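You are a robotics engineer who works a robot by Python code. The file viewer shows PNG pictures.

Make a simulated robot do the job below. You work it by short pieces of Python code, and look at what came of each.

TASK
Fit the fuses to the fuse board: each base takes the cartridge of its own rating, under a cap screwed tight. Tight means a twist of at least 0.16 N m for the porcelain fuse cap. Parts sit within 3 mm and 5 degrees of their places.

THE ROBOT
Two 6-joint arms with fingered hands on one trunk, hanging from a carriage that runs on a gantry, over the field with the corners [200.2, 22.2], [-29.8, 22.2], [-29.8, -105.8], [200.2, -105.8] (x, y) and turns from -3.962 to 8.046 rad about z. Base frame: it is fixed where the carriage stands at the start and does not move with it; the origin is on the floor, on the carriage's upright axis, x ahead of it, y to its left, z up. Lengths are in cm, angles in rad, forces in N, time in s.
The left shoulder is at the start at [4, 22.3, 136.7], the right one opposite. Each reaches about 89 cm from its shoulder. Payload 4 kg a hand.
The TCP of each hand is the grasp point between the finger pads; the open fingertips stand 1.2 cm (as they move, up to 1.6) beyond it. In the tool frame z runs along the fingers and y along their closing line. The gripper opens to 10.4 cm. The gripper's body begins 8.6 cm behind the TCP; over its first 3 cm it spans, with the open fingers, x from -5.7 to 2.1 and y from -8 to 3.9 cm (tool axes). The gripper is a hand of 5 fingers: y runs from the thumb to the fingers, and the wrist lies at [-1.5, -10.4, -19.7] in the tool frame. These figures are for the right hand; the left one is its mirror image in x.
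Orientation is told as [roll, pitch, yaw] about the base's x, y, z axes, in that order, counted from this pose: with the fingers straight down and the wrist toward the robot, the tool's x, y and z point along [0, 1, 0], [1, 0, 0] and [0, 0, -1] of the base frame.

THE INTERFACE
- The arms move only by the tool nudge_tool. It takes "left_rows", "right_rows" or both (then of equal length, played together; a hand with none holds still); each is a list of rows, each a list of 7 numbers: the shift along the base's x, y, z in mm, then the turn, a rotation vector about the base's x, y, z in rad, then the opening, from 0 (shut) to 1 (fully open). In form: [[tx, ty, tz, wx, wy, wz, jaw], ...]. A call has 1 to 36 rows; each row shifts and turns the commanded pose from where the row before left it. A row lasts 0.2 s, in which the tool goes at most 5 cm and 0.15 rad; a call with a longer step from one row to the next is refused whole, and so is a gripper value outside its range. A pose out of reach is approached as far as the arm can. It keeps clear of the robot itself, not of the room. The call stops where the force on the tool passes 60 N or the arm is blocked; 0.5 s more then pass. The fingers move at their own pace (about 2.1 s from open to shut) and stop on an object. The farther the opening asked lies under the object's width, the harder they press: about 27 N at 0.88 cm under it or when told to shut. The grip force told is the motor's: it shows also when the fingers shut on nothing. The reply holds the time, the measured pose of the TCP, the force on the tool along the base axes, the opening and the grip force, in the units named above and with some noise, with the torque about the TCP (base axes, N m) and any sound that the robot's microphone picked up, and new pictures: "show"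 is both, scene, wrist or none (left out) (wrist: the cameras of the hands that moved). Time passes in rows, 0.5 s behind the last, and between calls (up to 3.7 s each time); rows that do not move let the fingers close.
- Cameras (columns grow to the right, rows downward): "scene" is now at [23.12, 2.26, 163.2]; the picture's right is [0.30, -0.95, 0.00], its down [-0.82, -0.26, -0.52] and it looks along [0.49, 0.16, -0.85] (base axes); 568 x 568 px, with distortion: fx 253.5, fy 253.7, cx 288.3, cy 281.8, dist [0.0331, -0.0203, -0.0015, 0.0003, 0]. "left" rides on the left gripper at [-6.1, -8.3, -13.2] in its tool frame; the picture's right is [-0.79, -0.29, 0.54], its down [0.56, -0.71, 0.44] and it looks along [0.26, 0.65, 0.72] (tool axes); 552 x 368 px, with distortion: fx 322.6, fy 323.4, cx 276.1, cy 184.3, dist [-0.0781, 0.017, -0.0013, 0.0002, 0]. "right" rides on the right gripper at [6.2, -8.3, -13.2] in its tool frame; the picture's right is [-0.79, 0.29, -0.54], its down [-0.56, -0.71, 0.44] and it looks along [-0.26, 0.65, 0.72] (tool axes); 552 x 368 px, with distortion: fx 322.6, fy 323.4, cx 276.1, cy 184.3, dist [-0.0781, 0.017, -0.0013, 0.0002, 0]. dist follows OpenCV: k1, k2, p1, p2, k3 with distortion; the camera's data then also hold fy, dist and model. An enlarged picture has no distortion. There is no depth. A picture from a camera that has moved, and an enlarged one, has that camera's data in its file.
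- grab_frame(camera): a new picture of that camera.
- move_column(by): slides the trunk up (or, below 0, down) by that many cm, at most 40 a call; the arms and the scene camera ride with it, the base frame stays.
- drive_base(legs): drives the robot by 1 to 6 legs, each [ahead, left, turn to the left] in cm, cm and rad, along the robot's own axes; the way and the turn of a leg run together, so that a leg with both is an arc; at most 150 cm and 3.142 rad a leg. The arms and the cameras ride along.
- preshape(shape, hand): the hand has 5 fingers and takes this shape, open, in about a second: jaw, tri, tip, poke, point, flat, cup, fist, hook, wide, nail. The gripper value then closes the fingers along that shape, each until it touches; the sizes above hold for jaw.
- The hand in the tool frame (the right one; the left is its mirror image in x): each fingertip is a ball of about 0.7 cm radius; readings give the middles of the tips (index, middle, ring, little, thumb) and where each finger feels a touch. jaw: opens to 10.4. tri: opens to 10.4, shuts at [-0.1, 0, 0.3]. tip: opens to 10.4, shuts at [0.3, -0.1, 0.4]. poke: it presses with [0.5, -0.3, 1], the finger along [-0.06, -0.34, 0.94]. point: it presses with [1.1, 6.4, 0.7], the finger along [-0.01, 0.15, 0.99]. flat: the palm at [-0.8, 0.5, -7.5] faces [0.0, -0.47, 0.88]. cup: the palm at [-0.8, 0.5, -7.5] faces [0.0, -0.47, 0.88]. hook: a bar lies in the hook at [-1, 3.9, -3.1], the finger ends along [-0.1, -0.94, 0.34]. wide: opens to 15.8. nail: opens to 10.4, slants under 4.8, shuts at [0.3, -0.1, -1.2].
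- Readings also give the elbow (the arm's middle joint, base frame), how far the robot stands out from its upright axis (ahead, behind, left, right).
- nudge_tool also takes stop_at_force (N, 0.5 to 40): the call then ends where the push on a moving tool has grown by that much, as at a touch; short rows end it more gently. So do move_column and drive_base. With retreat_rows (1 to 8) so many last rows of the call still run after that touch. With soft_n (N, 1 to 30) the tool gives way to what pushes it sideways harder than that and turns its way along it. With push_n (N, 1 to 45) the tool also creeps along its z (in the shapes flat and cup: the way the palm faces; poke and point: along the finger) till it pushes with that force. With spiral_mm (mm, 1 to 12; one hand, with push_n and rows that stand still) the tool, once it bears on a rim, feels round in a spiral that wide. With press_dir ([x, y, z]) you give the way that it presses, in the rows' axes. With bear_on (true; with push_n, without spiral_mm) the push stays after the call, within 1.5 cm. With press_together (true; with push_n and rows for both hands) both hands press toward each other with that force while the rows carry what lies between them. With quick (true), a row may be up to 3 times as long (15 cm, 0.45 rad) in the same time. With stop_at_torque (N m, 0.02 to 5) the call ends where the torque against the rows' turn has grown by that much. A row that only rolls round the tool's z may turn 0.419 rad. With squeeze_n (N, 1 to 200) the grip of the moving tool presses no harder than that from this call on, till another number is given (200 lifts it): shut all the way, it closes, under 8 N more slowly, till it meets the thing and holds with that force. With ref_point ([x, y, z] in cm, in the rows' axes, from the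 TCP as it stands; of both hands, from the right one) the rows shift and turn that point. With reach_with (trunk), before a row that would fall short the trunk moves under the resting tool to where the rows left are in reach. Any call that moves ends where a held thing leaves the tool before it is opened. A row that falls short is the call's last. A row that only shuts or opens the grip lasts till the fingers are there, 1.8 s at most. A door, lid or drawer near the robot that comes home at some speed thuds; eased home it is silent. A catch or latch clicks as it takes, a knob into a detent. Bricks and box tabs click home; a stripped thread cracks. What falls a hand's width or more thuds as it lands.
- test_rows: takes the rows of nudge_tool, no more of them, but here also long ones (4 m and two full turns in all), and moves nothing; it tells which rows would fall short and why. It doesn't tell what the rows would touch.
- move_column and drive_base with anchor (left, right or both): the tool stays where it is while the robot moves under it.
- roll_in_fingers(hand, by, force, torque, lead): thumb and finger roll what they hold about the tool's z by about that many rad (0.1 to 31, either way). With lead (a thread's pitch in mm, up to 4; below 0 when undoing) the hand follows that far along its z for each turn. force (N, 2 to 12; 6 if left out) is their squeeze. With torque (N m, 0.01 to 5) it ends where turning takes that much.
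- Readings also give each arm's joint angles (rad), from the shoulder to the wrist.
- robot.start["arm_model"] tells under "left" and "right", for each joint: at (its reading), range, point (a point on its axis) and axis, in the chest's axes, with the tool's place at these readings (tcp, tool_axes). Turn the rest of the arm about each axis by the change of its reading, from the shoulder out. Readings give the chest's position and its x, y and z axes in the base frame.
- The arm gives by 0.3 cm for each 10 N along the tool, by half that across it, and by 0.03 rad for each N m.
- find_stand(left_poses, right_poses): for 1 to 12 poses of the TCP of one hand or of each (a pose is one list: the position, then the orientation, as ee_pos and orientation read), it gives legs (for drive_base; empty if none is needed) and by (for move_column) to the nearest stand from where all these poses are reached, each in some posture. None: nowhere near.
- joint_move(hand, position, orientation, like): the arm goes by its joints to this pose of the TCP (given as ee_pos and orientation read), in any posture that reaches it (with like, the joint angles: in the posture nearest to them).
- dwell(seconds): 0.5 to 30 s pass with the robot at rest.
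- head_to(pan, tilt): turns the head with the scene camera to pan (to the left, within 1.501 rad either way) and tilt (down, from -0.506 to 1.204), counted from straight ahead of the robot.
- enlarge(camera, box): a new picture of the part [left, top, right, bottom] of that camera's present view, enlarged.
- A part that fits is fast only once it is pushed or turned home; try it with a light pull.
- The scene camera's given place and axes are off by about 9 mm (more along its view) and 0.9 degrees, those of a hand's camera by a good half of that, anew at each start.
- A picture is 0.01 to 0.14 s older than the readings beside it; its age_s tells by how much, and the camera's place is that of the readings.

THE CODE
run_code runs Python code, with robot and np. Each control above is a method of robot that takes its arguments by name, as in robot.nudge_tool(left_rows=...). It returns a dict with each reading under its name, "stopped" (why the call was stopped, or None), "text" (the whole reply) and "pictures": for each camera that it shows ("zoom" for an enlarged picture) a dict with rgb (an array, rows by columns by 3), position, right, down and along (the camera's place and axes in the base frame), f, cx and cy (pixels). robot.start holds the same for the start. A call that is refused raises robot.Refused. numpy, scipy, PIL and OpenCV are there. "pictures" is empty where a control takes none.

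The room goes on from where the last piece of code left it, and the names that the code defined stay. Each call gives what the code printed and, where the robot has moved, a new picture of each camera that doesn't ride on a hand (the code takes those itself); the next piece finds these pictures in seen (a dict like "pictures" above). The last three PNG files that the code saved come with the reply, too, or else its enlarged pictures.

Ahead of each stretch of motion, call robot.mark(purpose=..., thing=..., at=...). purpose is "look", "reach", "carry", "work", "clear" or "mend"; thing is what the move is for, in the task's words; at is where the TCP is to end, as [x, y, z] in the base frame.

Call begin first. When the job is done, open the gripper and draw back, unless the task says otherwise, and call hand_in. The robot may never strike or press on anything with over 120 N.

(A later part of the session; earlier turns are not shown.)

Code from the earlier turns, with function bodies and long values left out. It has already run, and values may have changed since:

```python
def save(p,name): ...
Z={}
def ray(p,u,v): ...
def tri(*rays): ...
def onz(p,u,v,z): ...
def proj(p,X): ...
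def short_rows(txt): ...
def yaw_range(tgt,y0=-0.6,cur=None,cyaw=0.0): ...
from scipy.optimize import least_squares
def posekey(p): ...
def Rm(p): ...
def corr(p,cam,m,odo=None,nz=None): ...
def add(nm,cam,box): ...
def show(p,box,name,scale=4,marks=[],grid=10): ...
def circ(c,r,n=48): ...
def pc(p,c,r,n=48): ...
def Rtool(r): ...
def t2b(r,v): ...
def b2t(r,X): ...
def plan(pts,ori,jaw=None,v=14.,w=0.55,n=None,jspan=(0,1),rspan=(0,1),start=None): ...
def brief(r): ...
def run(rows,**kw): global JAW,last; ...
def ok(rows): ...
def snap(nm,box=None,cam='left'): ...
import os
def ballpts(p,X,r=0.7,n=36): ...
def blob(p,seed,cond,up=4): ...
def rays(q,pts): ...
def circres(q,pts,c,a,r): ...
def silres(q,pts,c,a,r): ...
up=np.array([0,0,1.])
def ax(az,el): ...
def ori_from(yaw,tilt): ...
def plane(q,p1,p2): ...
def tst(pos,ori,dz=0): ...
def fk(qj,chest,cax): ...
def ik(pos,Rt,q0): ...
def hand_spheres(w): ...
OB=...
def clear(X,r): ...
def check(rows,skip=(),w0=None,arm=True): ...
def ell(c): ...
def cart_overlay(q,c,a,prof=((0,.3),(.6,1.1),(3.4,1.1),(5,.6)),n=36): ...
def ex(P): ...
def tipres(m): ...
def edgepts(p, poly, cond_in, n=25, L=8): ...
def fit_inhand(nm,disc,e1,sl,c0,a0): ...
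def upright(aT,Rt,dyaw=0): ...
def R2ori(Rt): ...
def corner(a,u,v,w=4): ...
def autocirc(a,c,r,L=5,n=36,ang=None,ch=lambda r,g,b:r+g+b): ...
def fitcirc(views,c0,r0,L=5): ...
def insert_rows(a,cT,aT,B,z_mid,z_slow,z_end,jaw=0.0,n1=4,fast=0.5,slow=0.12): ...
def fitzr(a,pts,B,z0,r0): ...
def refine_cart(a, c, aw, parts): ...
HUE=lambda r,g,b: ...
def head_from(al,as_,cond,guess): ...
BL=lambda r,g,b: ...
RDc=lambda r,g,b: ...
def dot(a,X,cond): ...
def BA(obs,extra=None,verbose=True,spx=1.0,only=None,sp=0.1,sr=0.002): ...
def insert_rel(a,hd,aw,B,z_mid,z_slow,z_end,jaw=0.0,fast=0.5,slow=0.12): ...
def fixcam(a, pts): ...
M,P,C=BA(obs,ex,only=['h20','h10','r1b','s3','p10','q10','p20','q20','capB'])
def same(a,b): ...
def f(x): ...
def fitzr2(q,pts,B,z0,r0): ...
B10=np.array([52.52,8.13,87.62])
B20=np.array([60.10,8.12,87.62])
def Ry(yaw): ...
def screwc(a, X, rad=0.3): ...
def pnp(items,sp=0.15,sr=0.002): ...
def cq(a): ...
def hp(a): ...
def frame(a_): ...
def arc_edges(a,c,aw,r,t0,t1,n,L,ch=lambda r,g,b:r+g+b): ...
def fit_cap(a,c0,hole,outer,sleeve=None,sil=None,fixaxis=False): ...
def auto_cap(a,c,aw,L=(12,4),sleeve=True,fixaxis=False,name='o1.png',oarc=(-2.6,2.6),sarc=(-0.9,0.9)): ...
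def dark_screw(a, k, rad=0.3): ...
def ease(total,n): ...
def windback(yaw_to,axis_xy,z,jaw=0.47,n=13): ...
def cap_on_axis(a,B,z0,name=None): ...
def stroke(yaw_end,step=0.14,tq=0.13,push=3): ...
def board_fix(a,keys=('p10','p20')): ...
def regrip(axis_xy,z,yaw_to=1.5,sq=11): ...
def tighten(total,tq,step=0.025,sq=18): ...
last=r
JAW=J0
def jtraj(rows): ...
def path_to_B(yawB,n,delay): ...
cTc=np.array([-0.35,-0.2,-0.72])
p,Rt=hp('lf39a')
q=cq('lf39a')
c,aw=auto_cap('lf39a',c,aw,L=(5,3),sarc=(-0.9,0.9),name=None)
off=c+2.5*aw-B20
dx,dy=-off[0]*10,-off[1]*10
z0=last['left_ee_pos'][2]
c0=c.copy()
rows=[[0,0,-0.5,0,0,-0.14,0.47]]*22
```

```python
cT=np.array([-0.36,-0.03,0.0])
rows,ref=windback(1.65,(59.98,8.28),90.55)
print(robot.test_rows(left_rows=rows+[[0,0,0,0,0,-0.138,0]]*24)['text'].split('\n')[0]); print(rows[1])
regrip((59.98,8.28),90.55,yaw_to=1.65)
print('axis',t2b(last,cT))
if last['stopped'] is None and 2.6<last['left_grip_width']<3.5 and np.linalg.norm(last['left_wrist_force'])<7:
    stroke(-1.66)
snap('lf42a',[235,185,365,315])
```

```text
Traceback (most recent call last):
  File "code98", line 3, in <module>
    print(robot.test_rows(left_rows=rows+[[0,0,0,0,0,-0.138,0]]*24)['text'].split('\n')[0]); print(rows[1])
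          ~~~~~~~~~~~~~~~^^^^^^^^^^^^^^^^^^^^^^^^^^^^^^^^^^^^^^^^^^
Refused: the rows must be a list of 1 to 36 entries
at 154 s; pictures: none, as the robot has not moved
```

```python
print(rows[1])
if ok(rows+[[0,0,0,0,0,-0.276,0]]*12):
    regrip((59.98,8.28),90.55,yaw_to=1.65)
    print('axis',t2b(last,cT))
    if last['stopped'] is None and 2.6<last['left_grip_width']<3.5 and np.linalg.norm(last['left_wrist_force'])<7:
        stroke(-1.66)
    snap('lf42a',[235,185,365,315])
```

```text
[-2.2107181851058755, 3.4914099808822474, -1.0999999999999943, -0.0009089459182150938, 0.003028830519814537, 0.1, 0.47]
t 159.8 stop None pos [59.5, 8.48, 90.56] ori [-0.005, 0.004, 1.655] F [0.8, 0.6, 0.3] T [0.04, 0.01, 0.04] w 2.9 g 11.3
    left_mean force: [0.13, -0.03, 0.2]
    left_fingertips: [[-0.63, 1.87, 0.44], [1.0, -0.43, -4.92], [2.58, -0.72, -5.81], [4.15, -1.03, -6.33], [-0.04, -2.33, 0.25]]
    left_touch: [[-0.59, 1.45, 0.42], -, -, -, [-0.14, -1.86, 0.33]]
    left joints allow a turn about the tool's z of: [3.316, -0.349]
axis [59.86  8.48 90.56]
t 165.0 stop None pos [60.56, 8.09, 90.15] ori [0.003, -0.001, -1.658] F [-0.1, -4.5, 3.7] T [-0.03, 0.03, 0.04] w 2.92 g 10.8
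    left_fingertips: [[-0.72, 1.98, 0.39], [0.95, -0.22, -5.88], [2.75, -0.41, -6.54], [4.24, -0.66, -6.94], [-0.06, -2.31, 0.12]]
    left_touch: [[-0.63, 1.69, 0.43], -, -, -, [-0.06, -1.67, 0.16]]
    left joints allow a turn about the tool's z of: [0.0, -3.665]
dz -0.41 dyaw -3.313 axis [60.2   8.15 90.15]
at 165 s; pictures: scene, lf42a.png
```

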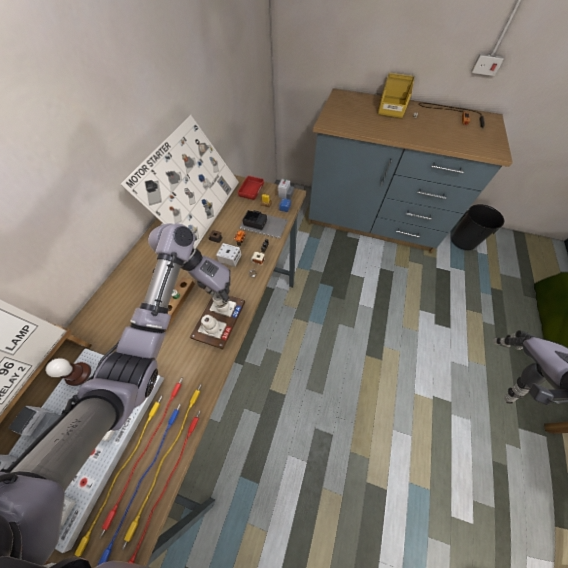

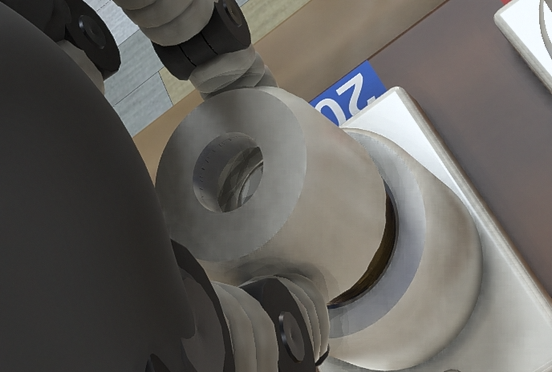

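```python
def good(): return last['stopped'] is None and 2.6<last['left_grip_width']<3.5 and np.linalg.norm(last['left_wrist_force'])<7
regrip((60.04,8.08),90.33,yaw_to=1.65); print('axis',t2b(last,cT))
if good(): stroke(-1.66)
if good():
    regrip((60.04,8.08),90.15,yaw_to=1.65); print('axis',t2b(last,cT))
    if good(): stroke(-1.66)
snap('lf43a',[235,185,365,315])
```

```text
t 170.7 stop None pos [59.38, 8.31, 90.28] ori [-0.003, 0.004, 1.648] F [-1.1, 0.1, -0.1] T [0.0, 0.01, 0.05] w 3.07 g 8.2
    left_mean force: [0.15, 0.2, 0.11]
    left_fingertips: [[-0.72, 1.98, 0.39], [1.06, -0.36, -4.83], [2.53, -0.78, -5.89], [4.18, -1.08, -6.25], [0.09, -2.37, 0.33]]
    left_touch: [[-0.78, 1.59, 0.43], -, -, -, [-0.18, -1.75, 0.33]]
    left joints allow a turn about the tool's z of: [3.316, -0.349]
axis [59.74  8.31 90.28]
t 176.0 stop None pos [60.59, 7.98, 90.04] ori [0.012, 0.004, -1.657] F [7.9, -2.9, 4.0] T [-0.06, -0.01, 0.04] w 2.85 g 11.2
    left_fingertips: [[-0.72, 1.98, 0.39], [1.01, -0.29, -5.83], [2.83, -0.4, -6.59], [4.32, -0.72, -7.1], [0.09, -2.37, 0.33]]
    left_touch: [[-0.68, 1.52, 0.4], -, -, -, [-0.17, -1.85, 0.21]]
    left joints allow a turn about the tool's z of: [0.0, -3.665]
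dz -0.24 dyaw -3.305 axis [60.23  8.04 90.04]
at 176 s; pictures: scene, lf43a.png
```

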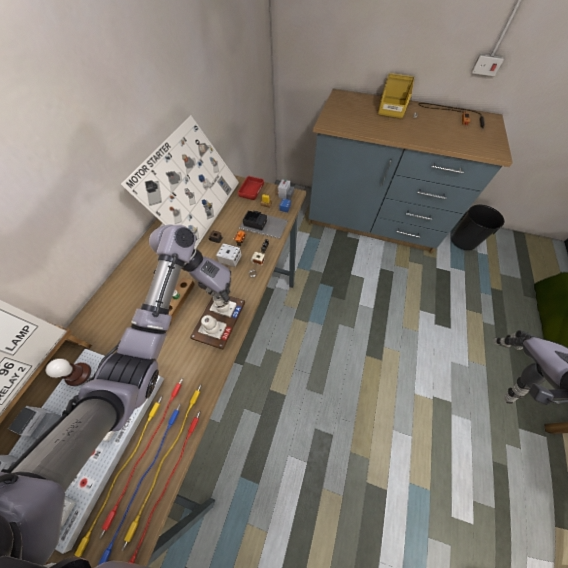

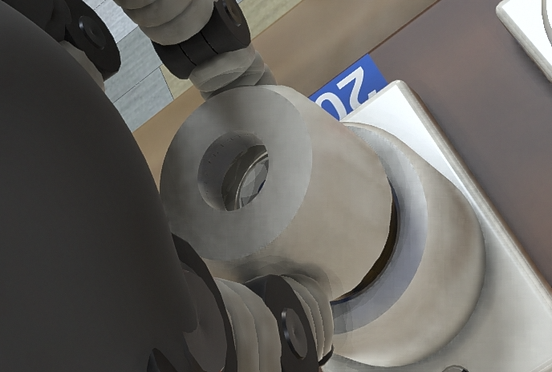

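```python
def regrip_d(dx,dy,z,yaw_to=1.65,sq=11):
    a_=t2b(last,cT); regrip((a_[0]+dx,a_[1]+dy),z,yaw_to=yaw_to,sq=sq); print('axis',t2b(last,cT))
regrip_d(0.2,-0.03,90.15)
if good(): stroke(-1.66)
snap('lf44a',[235,185,365,315])
```

```text
t 183.2 stop None pos [59.58, 8.34, 90.03] ori [-0.016, 0.003, 1.647] F [0.6, 0.7, -0.3] T [0.07, -0.02, 0.04] w 3.13 g 10.5
    left_mean force: [0.04, 0.27, -0.04]
    left_fingertips: [[-0.72, 1.98, 0.39], [0.95, -0.38, -5.2], [2.64, -0.59, -6.03], [4.2, -0.99, -6.6], [0.14, -2.3, 0.2]]
    left_touch: [[-0.65, 1.56, 0.38], -, -, -, [0.13, -1.92, 0.16]]
    left joints allow a turn about the tool's z of: [3.316, -0.349]
axis [59.94  8.34 90.04]
t 188.5 stop None pos [60.32, 8.14, 89.66] ori [-0.021, -0.001, -1.661] F [0.5, -2.5, 2.4] T [-0.02, 0.01, 0.03] w 3.07 g 11.1
    left_fingertips: [[-0.72, 1.98, 0.39], [0.97, -0.21, -5.72], [2.71, -0.52, -6.54], [4.26, -0.74, -7.09], [-0.02, -2.29, 0.38]]
    left_touch: [[-0.71, 1.59, 0.43], -, -, -, [0.05, -1.75, 0.32]]
    left joints allow a turn about the tool's z of: [0.0, -3.665]
dz -0.37 dyaw -3.308 axis [59.96  8.2  89.67]
at 188 s; pictures: scene, lf44a.png
```

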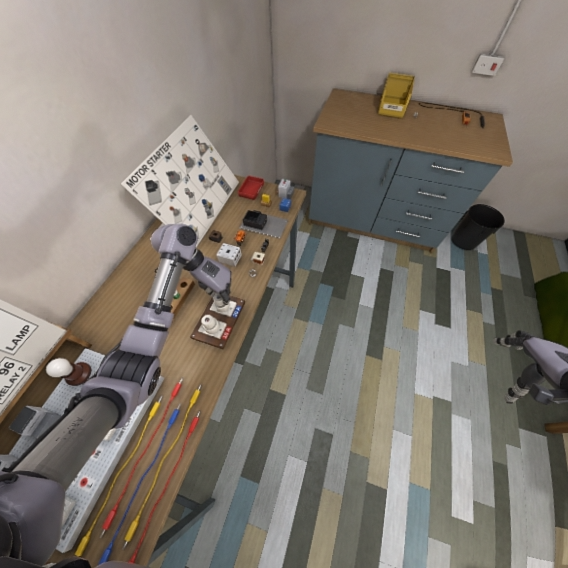

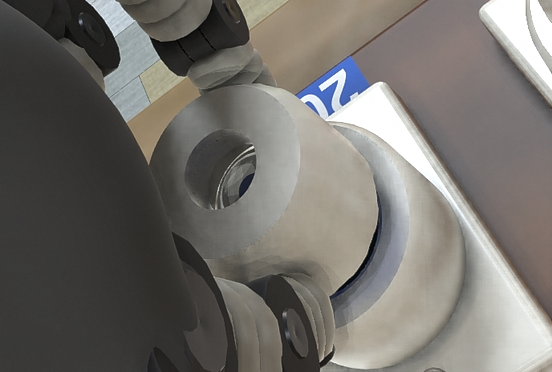

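```python
regrip_d(0.0,-0.05,89.95)
if good(): stroke(-1.66)
snap('lf45a',[235,185,365,315])
```

```text
t 194.6 stop None pos [59.77, 8.07, 89.89] ori [0.001, -0.003, 1.65] F [0.5, 0.3, 0.0] T [0.0, 0.01, 0.04] w 2.97 g 11.3
    left_mean force: [-0.11, 0.34, -0.07]
    left_fingertips: [[-0.7, 2.08, 0.44], [1.06, -0.37, -5.29], [2.61, -0.65, -6.0], [4.18, -0.85, -6.6], [-0.06, -2.19, 0.34]]
    left_touch: [[-0.65, 1.76, 0.35], -, -, -, [-0.14, -1.68, 0.32]]
    left joints allow a turn about the tool's z of: [3.316, -0.349]
axis [60.13  8.07 89.89]
t 199.9 stop None pos [60.53, 8.02, 89.71] ori [0.004, -0.004, -1.659] F [0.8, 1.1, 2.3] T [0.02, 0.0, 0.04] w 2.86 g 11.1
    left_fingertips: [[-0.7, 2.08, 0.44], [1.02, -0.17, -5.96], [2.71, -0.38, -6.47], [4.33, -0.74, -7.14], [-0.06, -2.19, 0.34]]
    left_touch: [[-0.66, 1.62, 0.44], -, -, -, [-0.07, -1.74, 0.29]]
    left joints allow a turn about the tool's z of: [0.0, -3.665]
dz -0.18 dyaw -3.309 axis [60.17  8.08 89.71]
at 200 s; pictures: scene, lf45a.png
```

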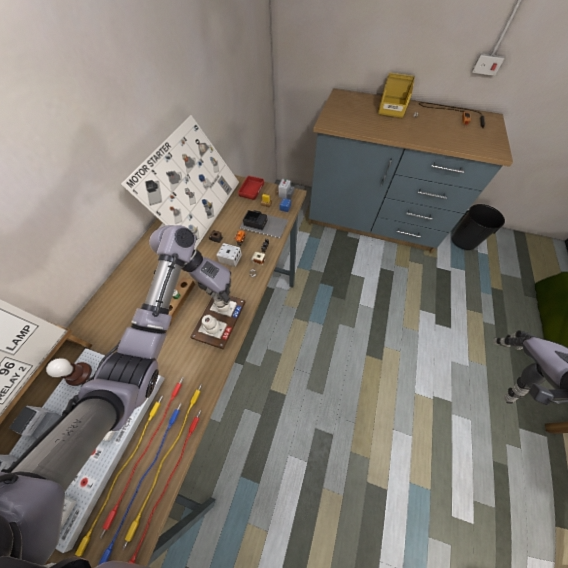

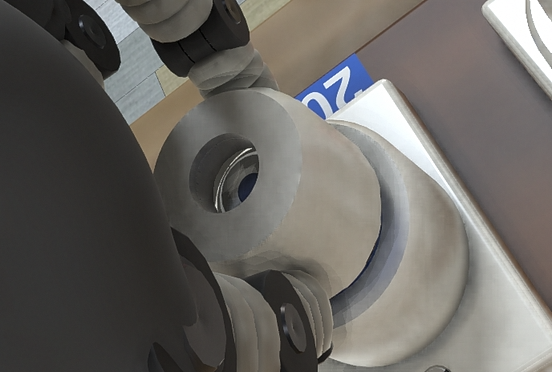

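```python
regrip_d(0.0,0.03,89.76)
if good(): stroke(-1.66,step=0.1,tq=0.12)
snap('lf46a',[235,185,365,315])
```

```text
t 206.0 stop None pos [59.77, 8.25, 89.66] ori [0.002, 0.005, 1.655] F [0.1, 1.1, -0.4] T [0.01, -0.01, 0.0] w 3.05 g 7.8
    left_mean force: [0.11, 0.49, -0.14]
    left_fingertips: [[-0.7, 2.08, 0.44], [0.98, -0.42, -5.17], [2.53, -0.74, -6.09], [4.15, -0.83, -6.54], [0.08, -2.31, 0.25]]
    left_touch: [[-0.62, 1.6, 0.4], -, -, -, [-0.17, -1.84, 0.41]]
    left joints allow a turn about the tool's z of: [3.316, -0.349]
axis [60.13  8.25 89.66]
t 211.8 stop stopped in row 26 (left hand): the torque grew by the amount asked; the commanded pose is now the measured one pos [60.35, 8.41, 89.49] ori [0.002, 0.006, -0.776] F [2.8, -0.2, -0.8] T [-0.03, -0.04, 0.13] w 2.95 g 11.0
    left_fingertips: [[-0.71, 2.05, 0.37], [1.0, -0.19, -5.93], [2.77, -0.42, -6.56], [4.34, -0.64, -7.04], [-0.15, -2.34, 0.32]]
    left_touch: [[-0.61, 1.63, 0.41], -, -, -, [-0.27, -1.66, 0.33]]
    left joints allow a turn about the tool's z of: [0.873, -2.793]
    stopped in row 26 (left hand): the torque grew by the amount asked; the commanded pose is now the measured one
dz -0.17 dyaw -2.431 axis [60.08  8.17 89.49]
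at 212 s; pictures: scene, lf46a.png
```

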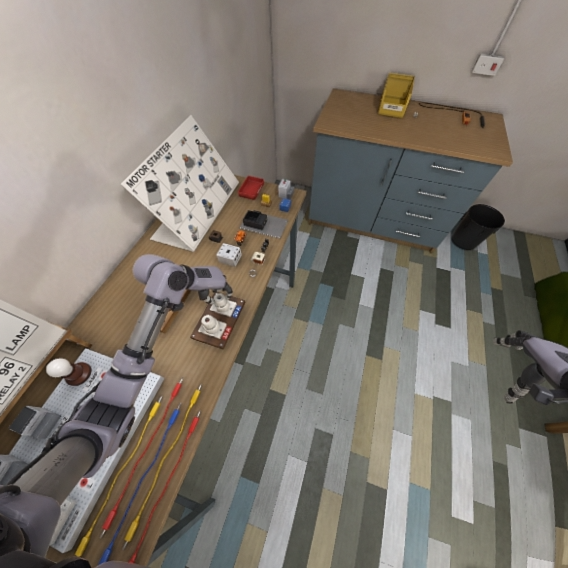

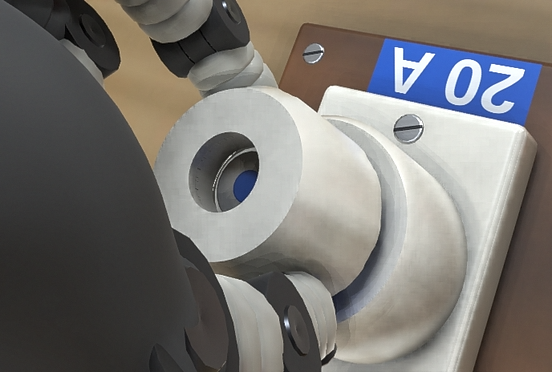

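```python
tighten(0.25,0.14)
r=robot.dwell(seconds=0.5); last=r; brief(r)
```

```text
t 216.1 stop stopped in row 9 (left hand): the torque grew by the amount asked; the commanded pose is now the measured one pos [60.4, 8.36, 89.47] ori [0.0, 0.002, -0.975] F [-0.3, -0.7, 0.1] T [-0.06, -0.03, 0.24] w 2.77 g 17.8
    left_fingertips: [[-0.71, 2.05, 0.37], [1.0, -0.19, -5.93], [2.77, -0.42, -6.56], [4.34, -0.64, -7.04], [-0.03, -2.18, 0.29]]
    left_touch: [[-0.81, 1.67, 0.42], -, -, -, [-0.02, -1.72, 0.27]]
    left joints allow a turn about the tool's z of: [0.698, -2.967]
    stopped in row 9 (left hand): the torque grew by the amount asked; the commanded pose is now the measured one
dyaw -0.199 torque about the cap axis 0.238
t 216.6 stop None pos [60.45, 8.43, 89.43] ori [0.0, 0.0, -0.974] F [-0.5, -0.3, 0.0] T [-0.01, -0.04, 0.3] w 2.77 g 17.7
    left_mean force: [-0.56, -0.57, 0.38]
    left_fingertips: [[-0.71, 2.05, 0.37], [1.0, -0.19, -5.93], [2.77, -0.42, -6.56], [4.34, -0.64, -7.04], [-0.03, -2.18, 0.29]]
    left_touch: [[-0.62, 1.59, 0.44], -, -, -, [-0.02, -1.71, 0.29]]
at 217 s; pictures: scene
```

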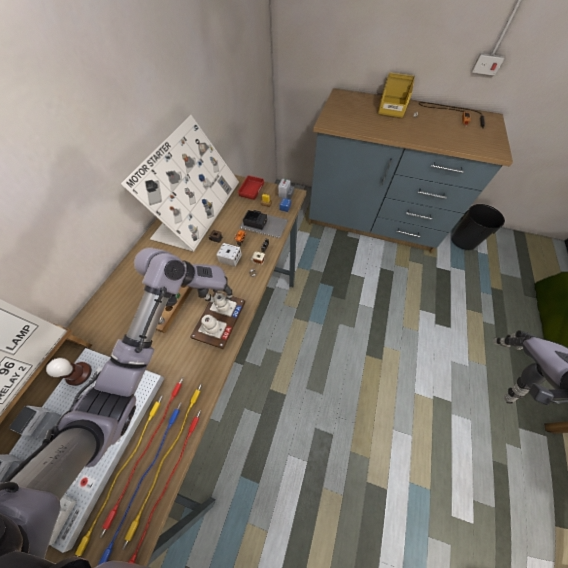

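```python
p0=np.array(last['left_ee_pos']); tg=p0+[-2.5,7,13]
robot.mark(purpose='clear',thing='second porcelain fuse cap',at=[float(x) for x in tg])
J0=JAW; JAW=0.5
rows=[[0,0,0,0,0,0,0.5]]+plan([p0+[0,0,4],tg],None,1.0,n=9,jspan=(0.35,0.9)); JAW=J0
OB['cap20']=(60.1,8.12,1.72,90.7); check(rows,w0=5.1)
if ok(rows):
    run(rows)
    S=robot.grab_frame(camera='scene')['pictures']['scene']; u,v=proj(corr(S,'scene',M['scene']),[56.3,8.1,87])
    snap('s50',[u-38,v-38,u+38,v+38],'scene'); snap('lf50'); snap('s51',[125,225,285,385],'scene')
```

```text
clearances (cm,row,sphere) {'b20': (1.07, 0, 0), 'cap20': (0.8, 1, 0)} forearm 10.6 q [ 0.32  0.82  0.    1.86  1.33 -1.57 -0.63]
t 220.1 stop None pos [57.98, 15.31, 102.36] ori [0.004, 0.002, -0.983] F [0.0, -0.1, 0.1] T [-0.01, 0.03, 0.03] w 9.58 g 0.1
    left_fingertips: [[-1.05, 5.47, 0.43], [1.13, -0.26, -4.68], [2.55, -0.69, -5.5], [4.16, -0.87, -6.2], [-0.03, -5.64, 0.27]]
    left joints allow a turn about the tool's z of: [0.524, -2.443]
at 220 s; pictures: scene, s50.png, lf50.png, s51.png
```

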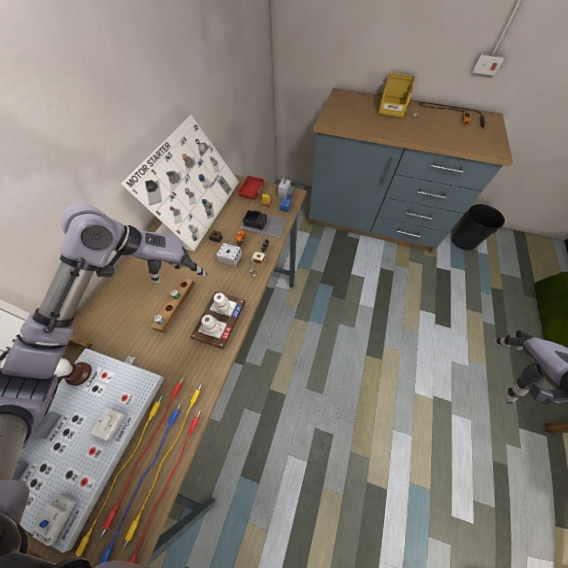

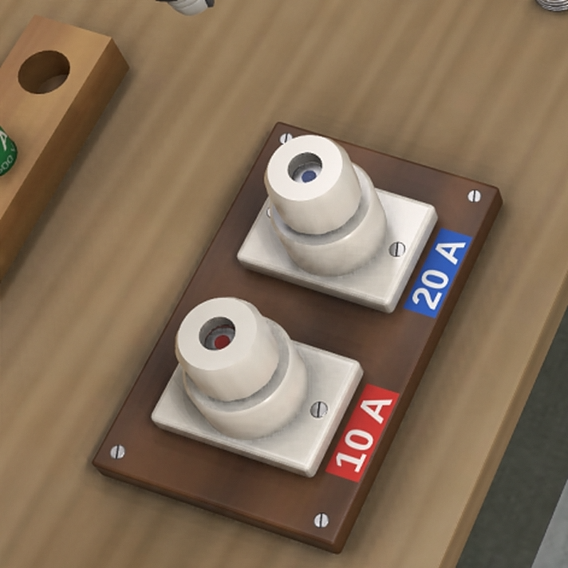

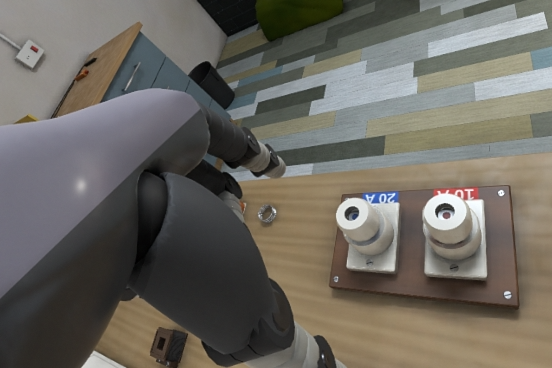

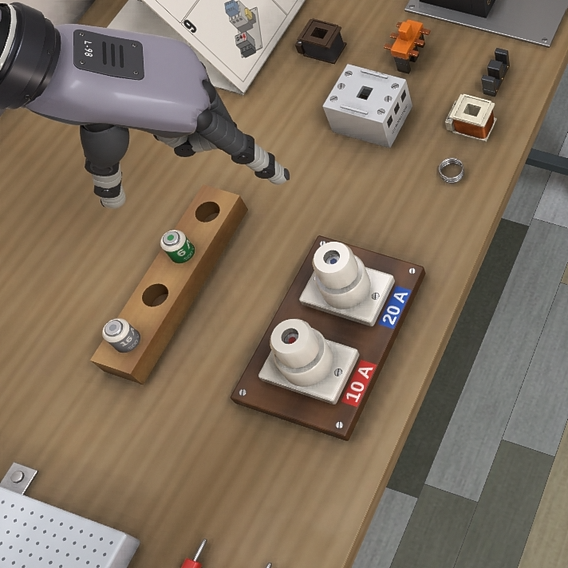

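```python
snap('lf51',[322,178,525,315])
for B in (B20,B10):
    g=np.array([B[0],B[1],90.68]); E={}
    for L in (8,3):
        for a in('lf51','s50'): E[a]=arc_edges(a,g,-up,0.697,0,2*np.pi,25,L)
        s=least_squares(lambda x:np.concatenate([circres(cq(a),E[a],x,up,0.697) for a in E]),g,loss='soft_l1',f_scale=0.02); g=s.x
    print('cap top',g,'off axis mm',((g-B)[:2]*10).round(1))
q=cq('s51'); marks=[proj(q,P[k]) for k in('green','grey','r1','r2','r3','r4','pc','k1','k2','k3','bob','s1','s2','s3','s4')]
show(Z['s51'],(60,0,520,460),'o1.png',2,marks,grid=1000)
```

```text
cap top [60.11  8.07 90.83] off axis mm [ 0.1 -0.5]
cap top [52.55  8.08 90.81] off axis mm [ 0.3 -0.5]
at 220 s; pictures: lf51.png, o1.png
```

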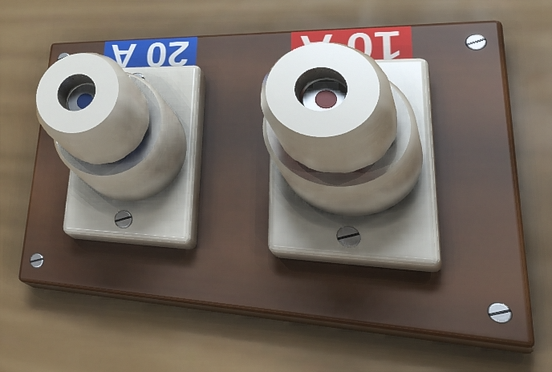

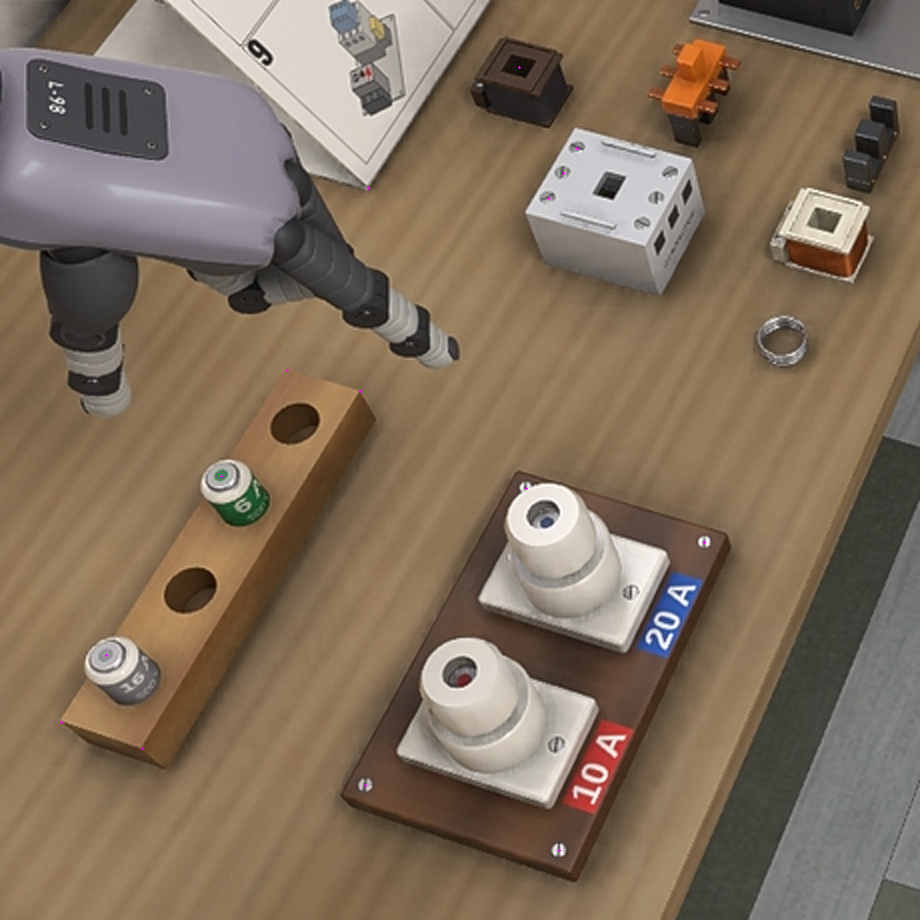

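Request:
hand_in()

```text
Handed in.
```

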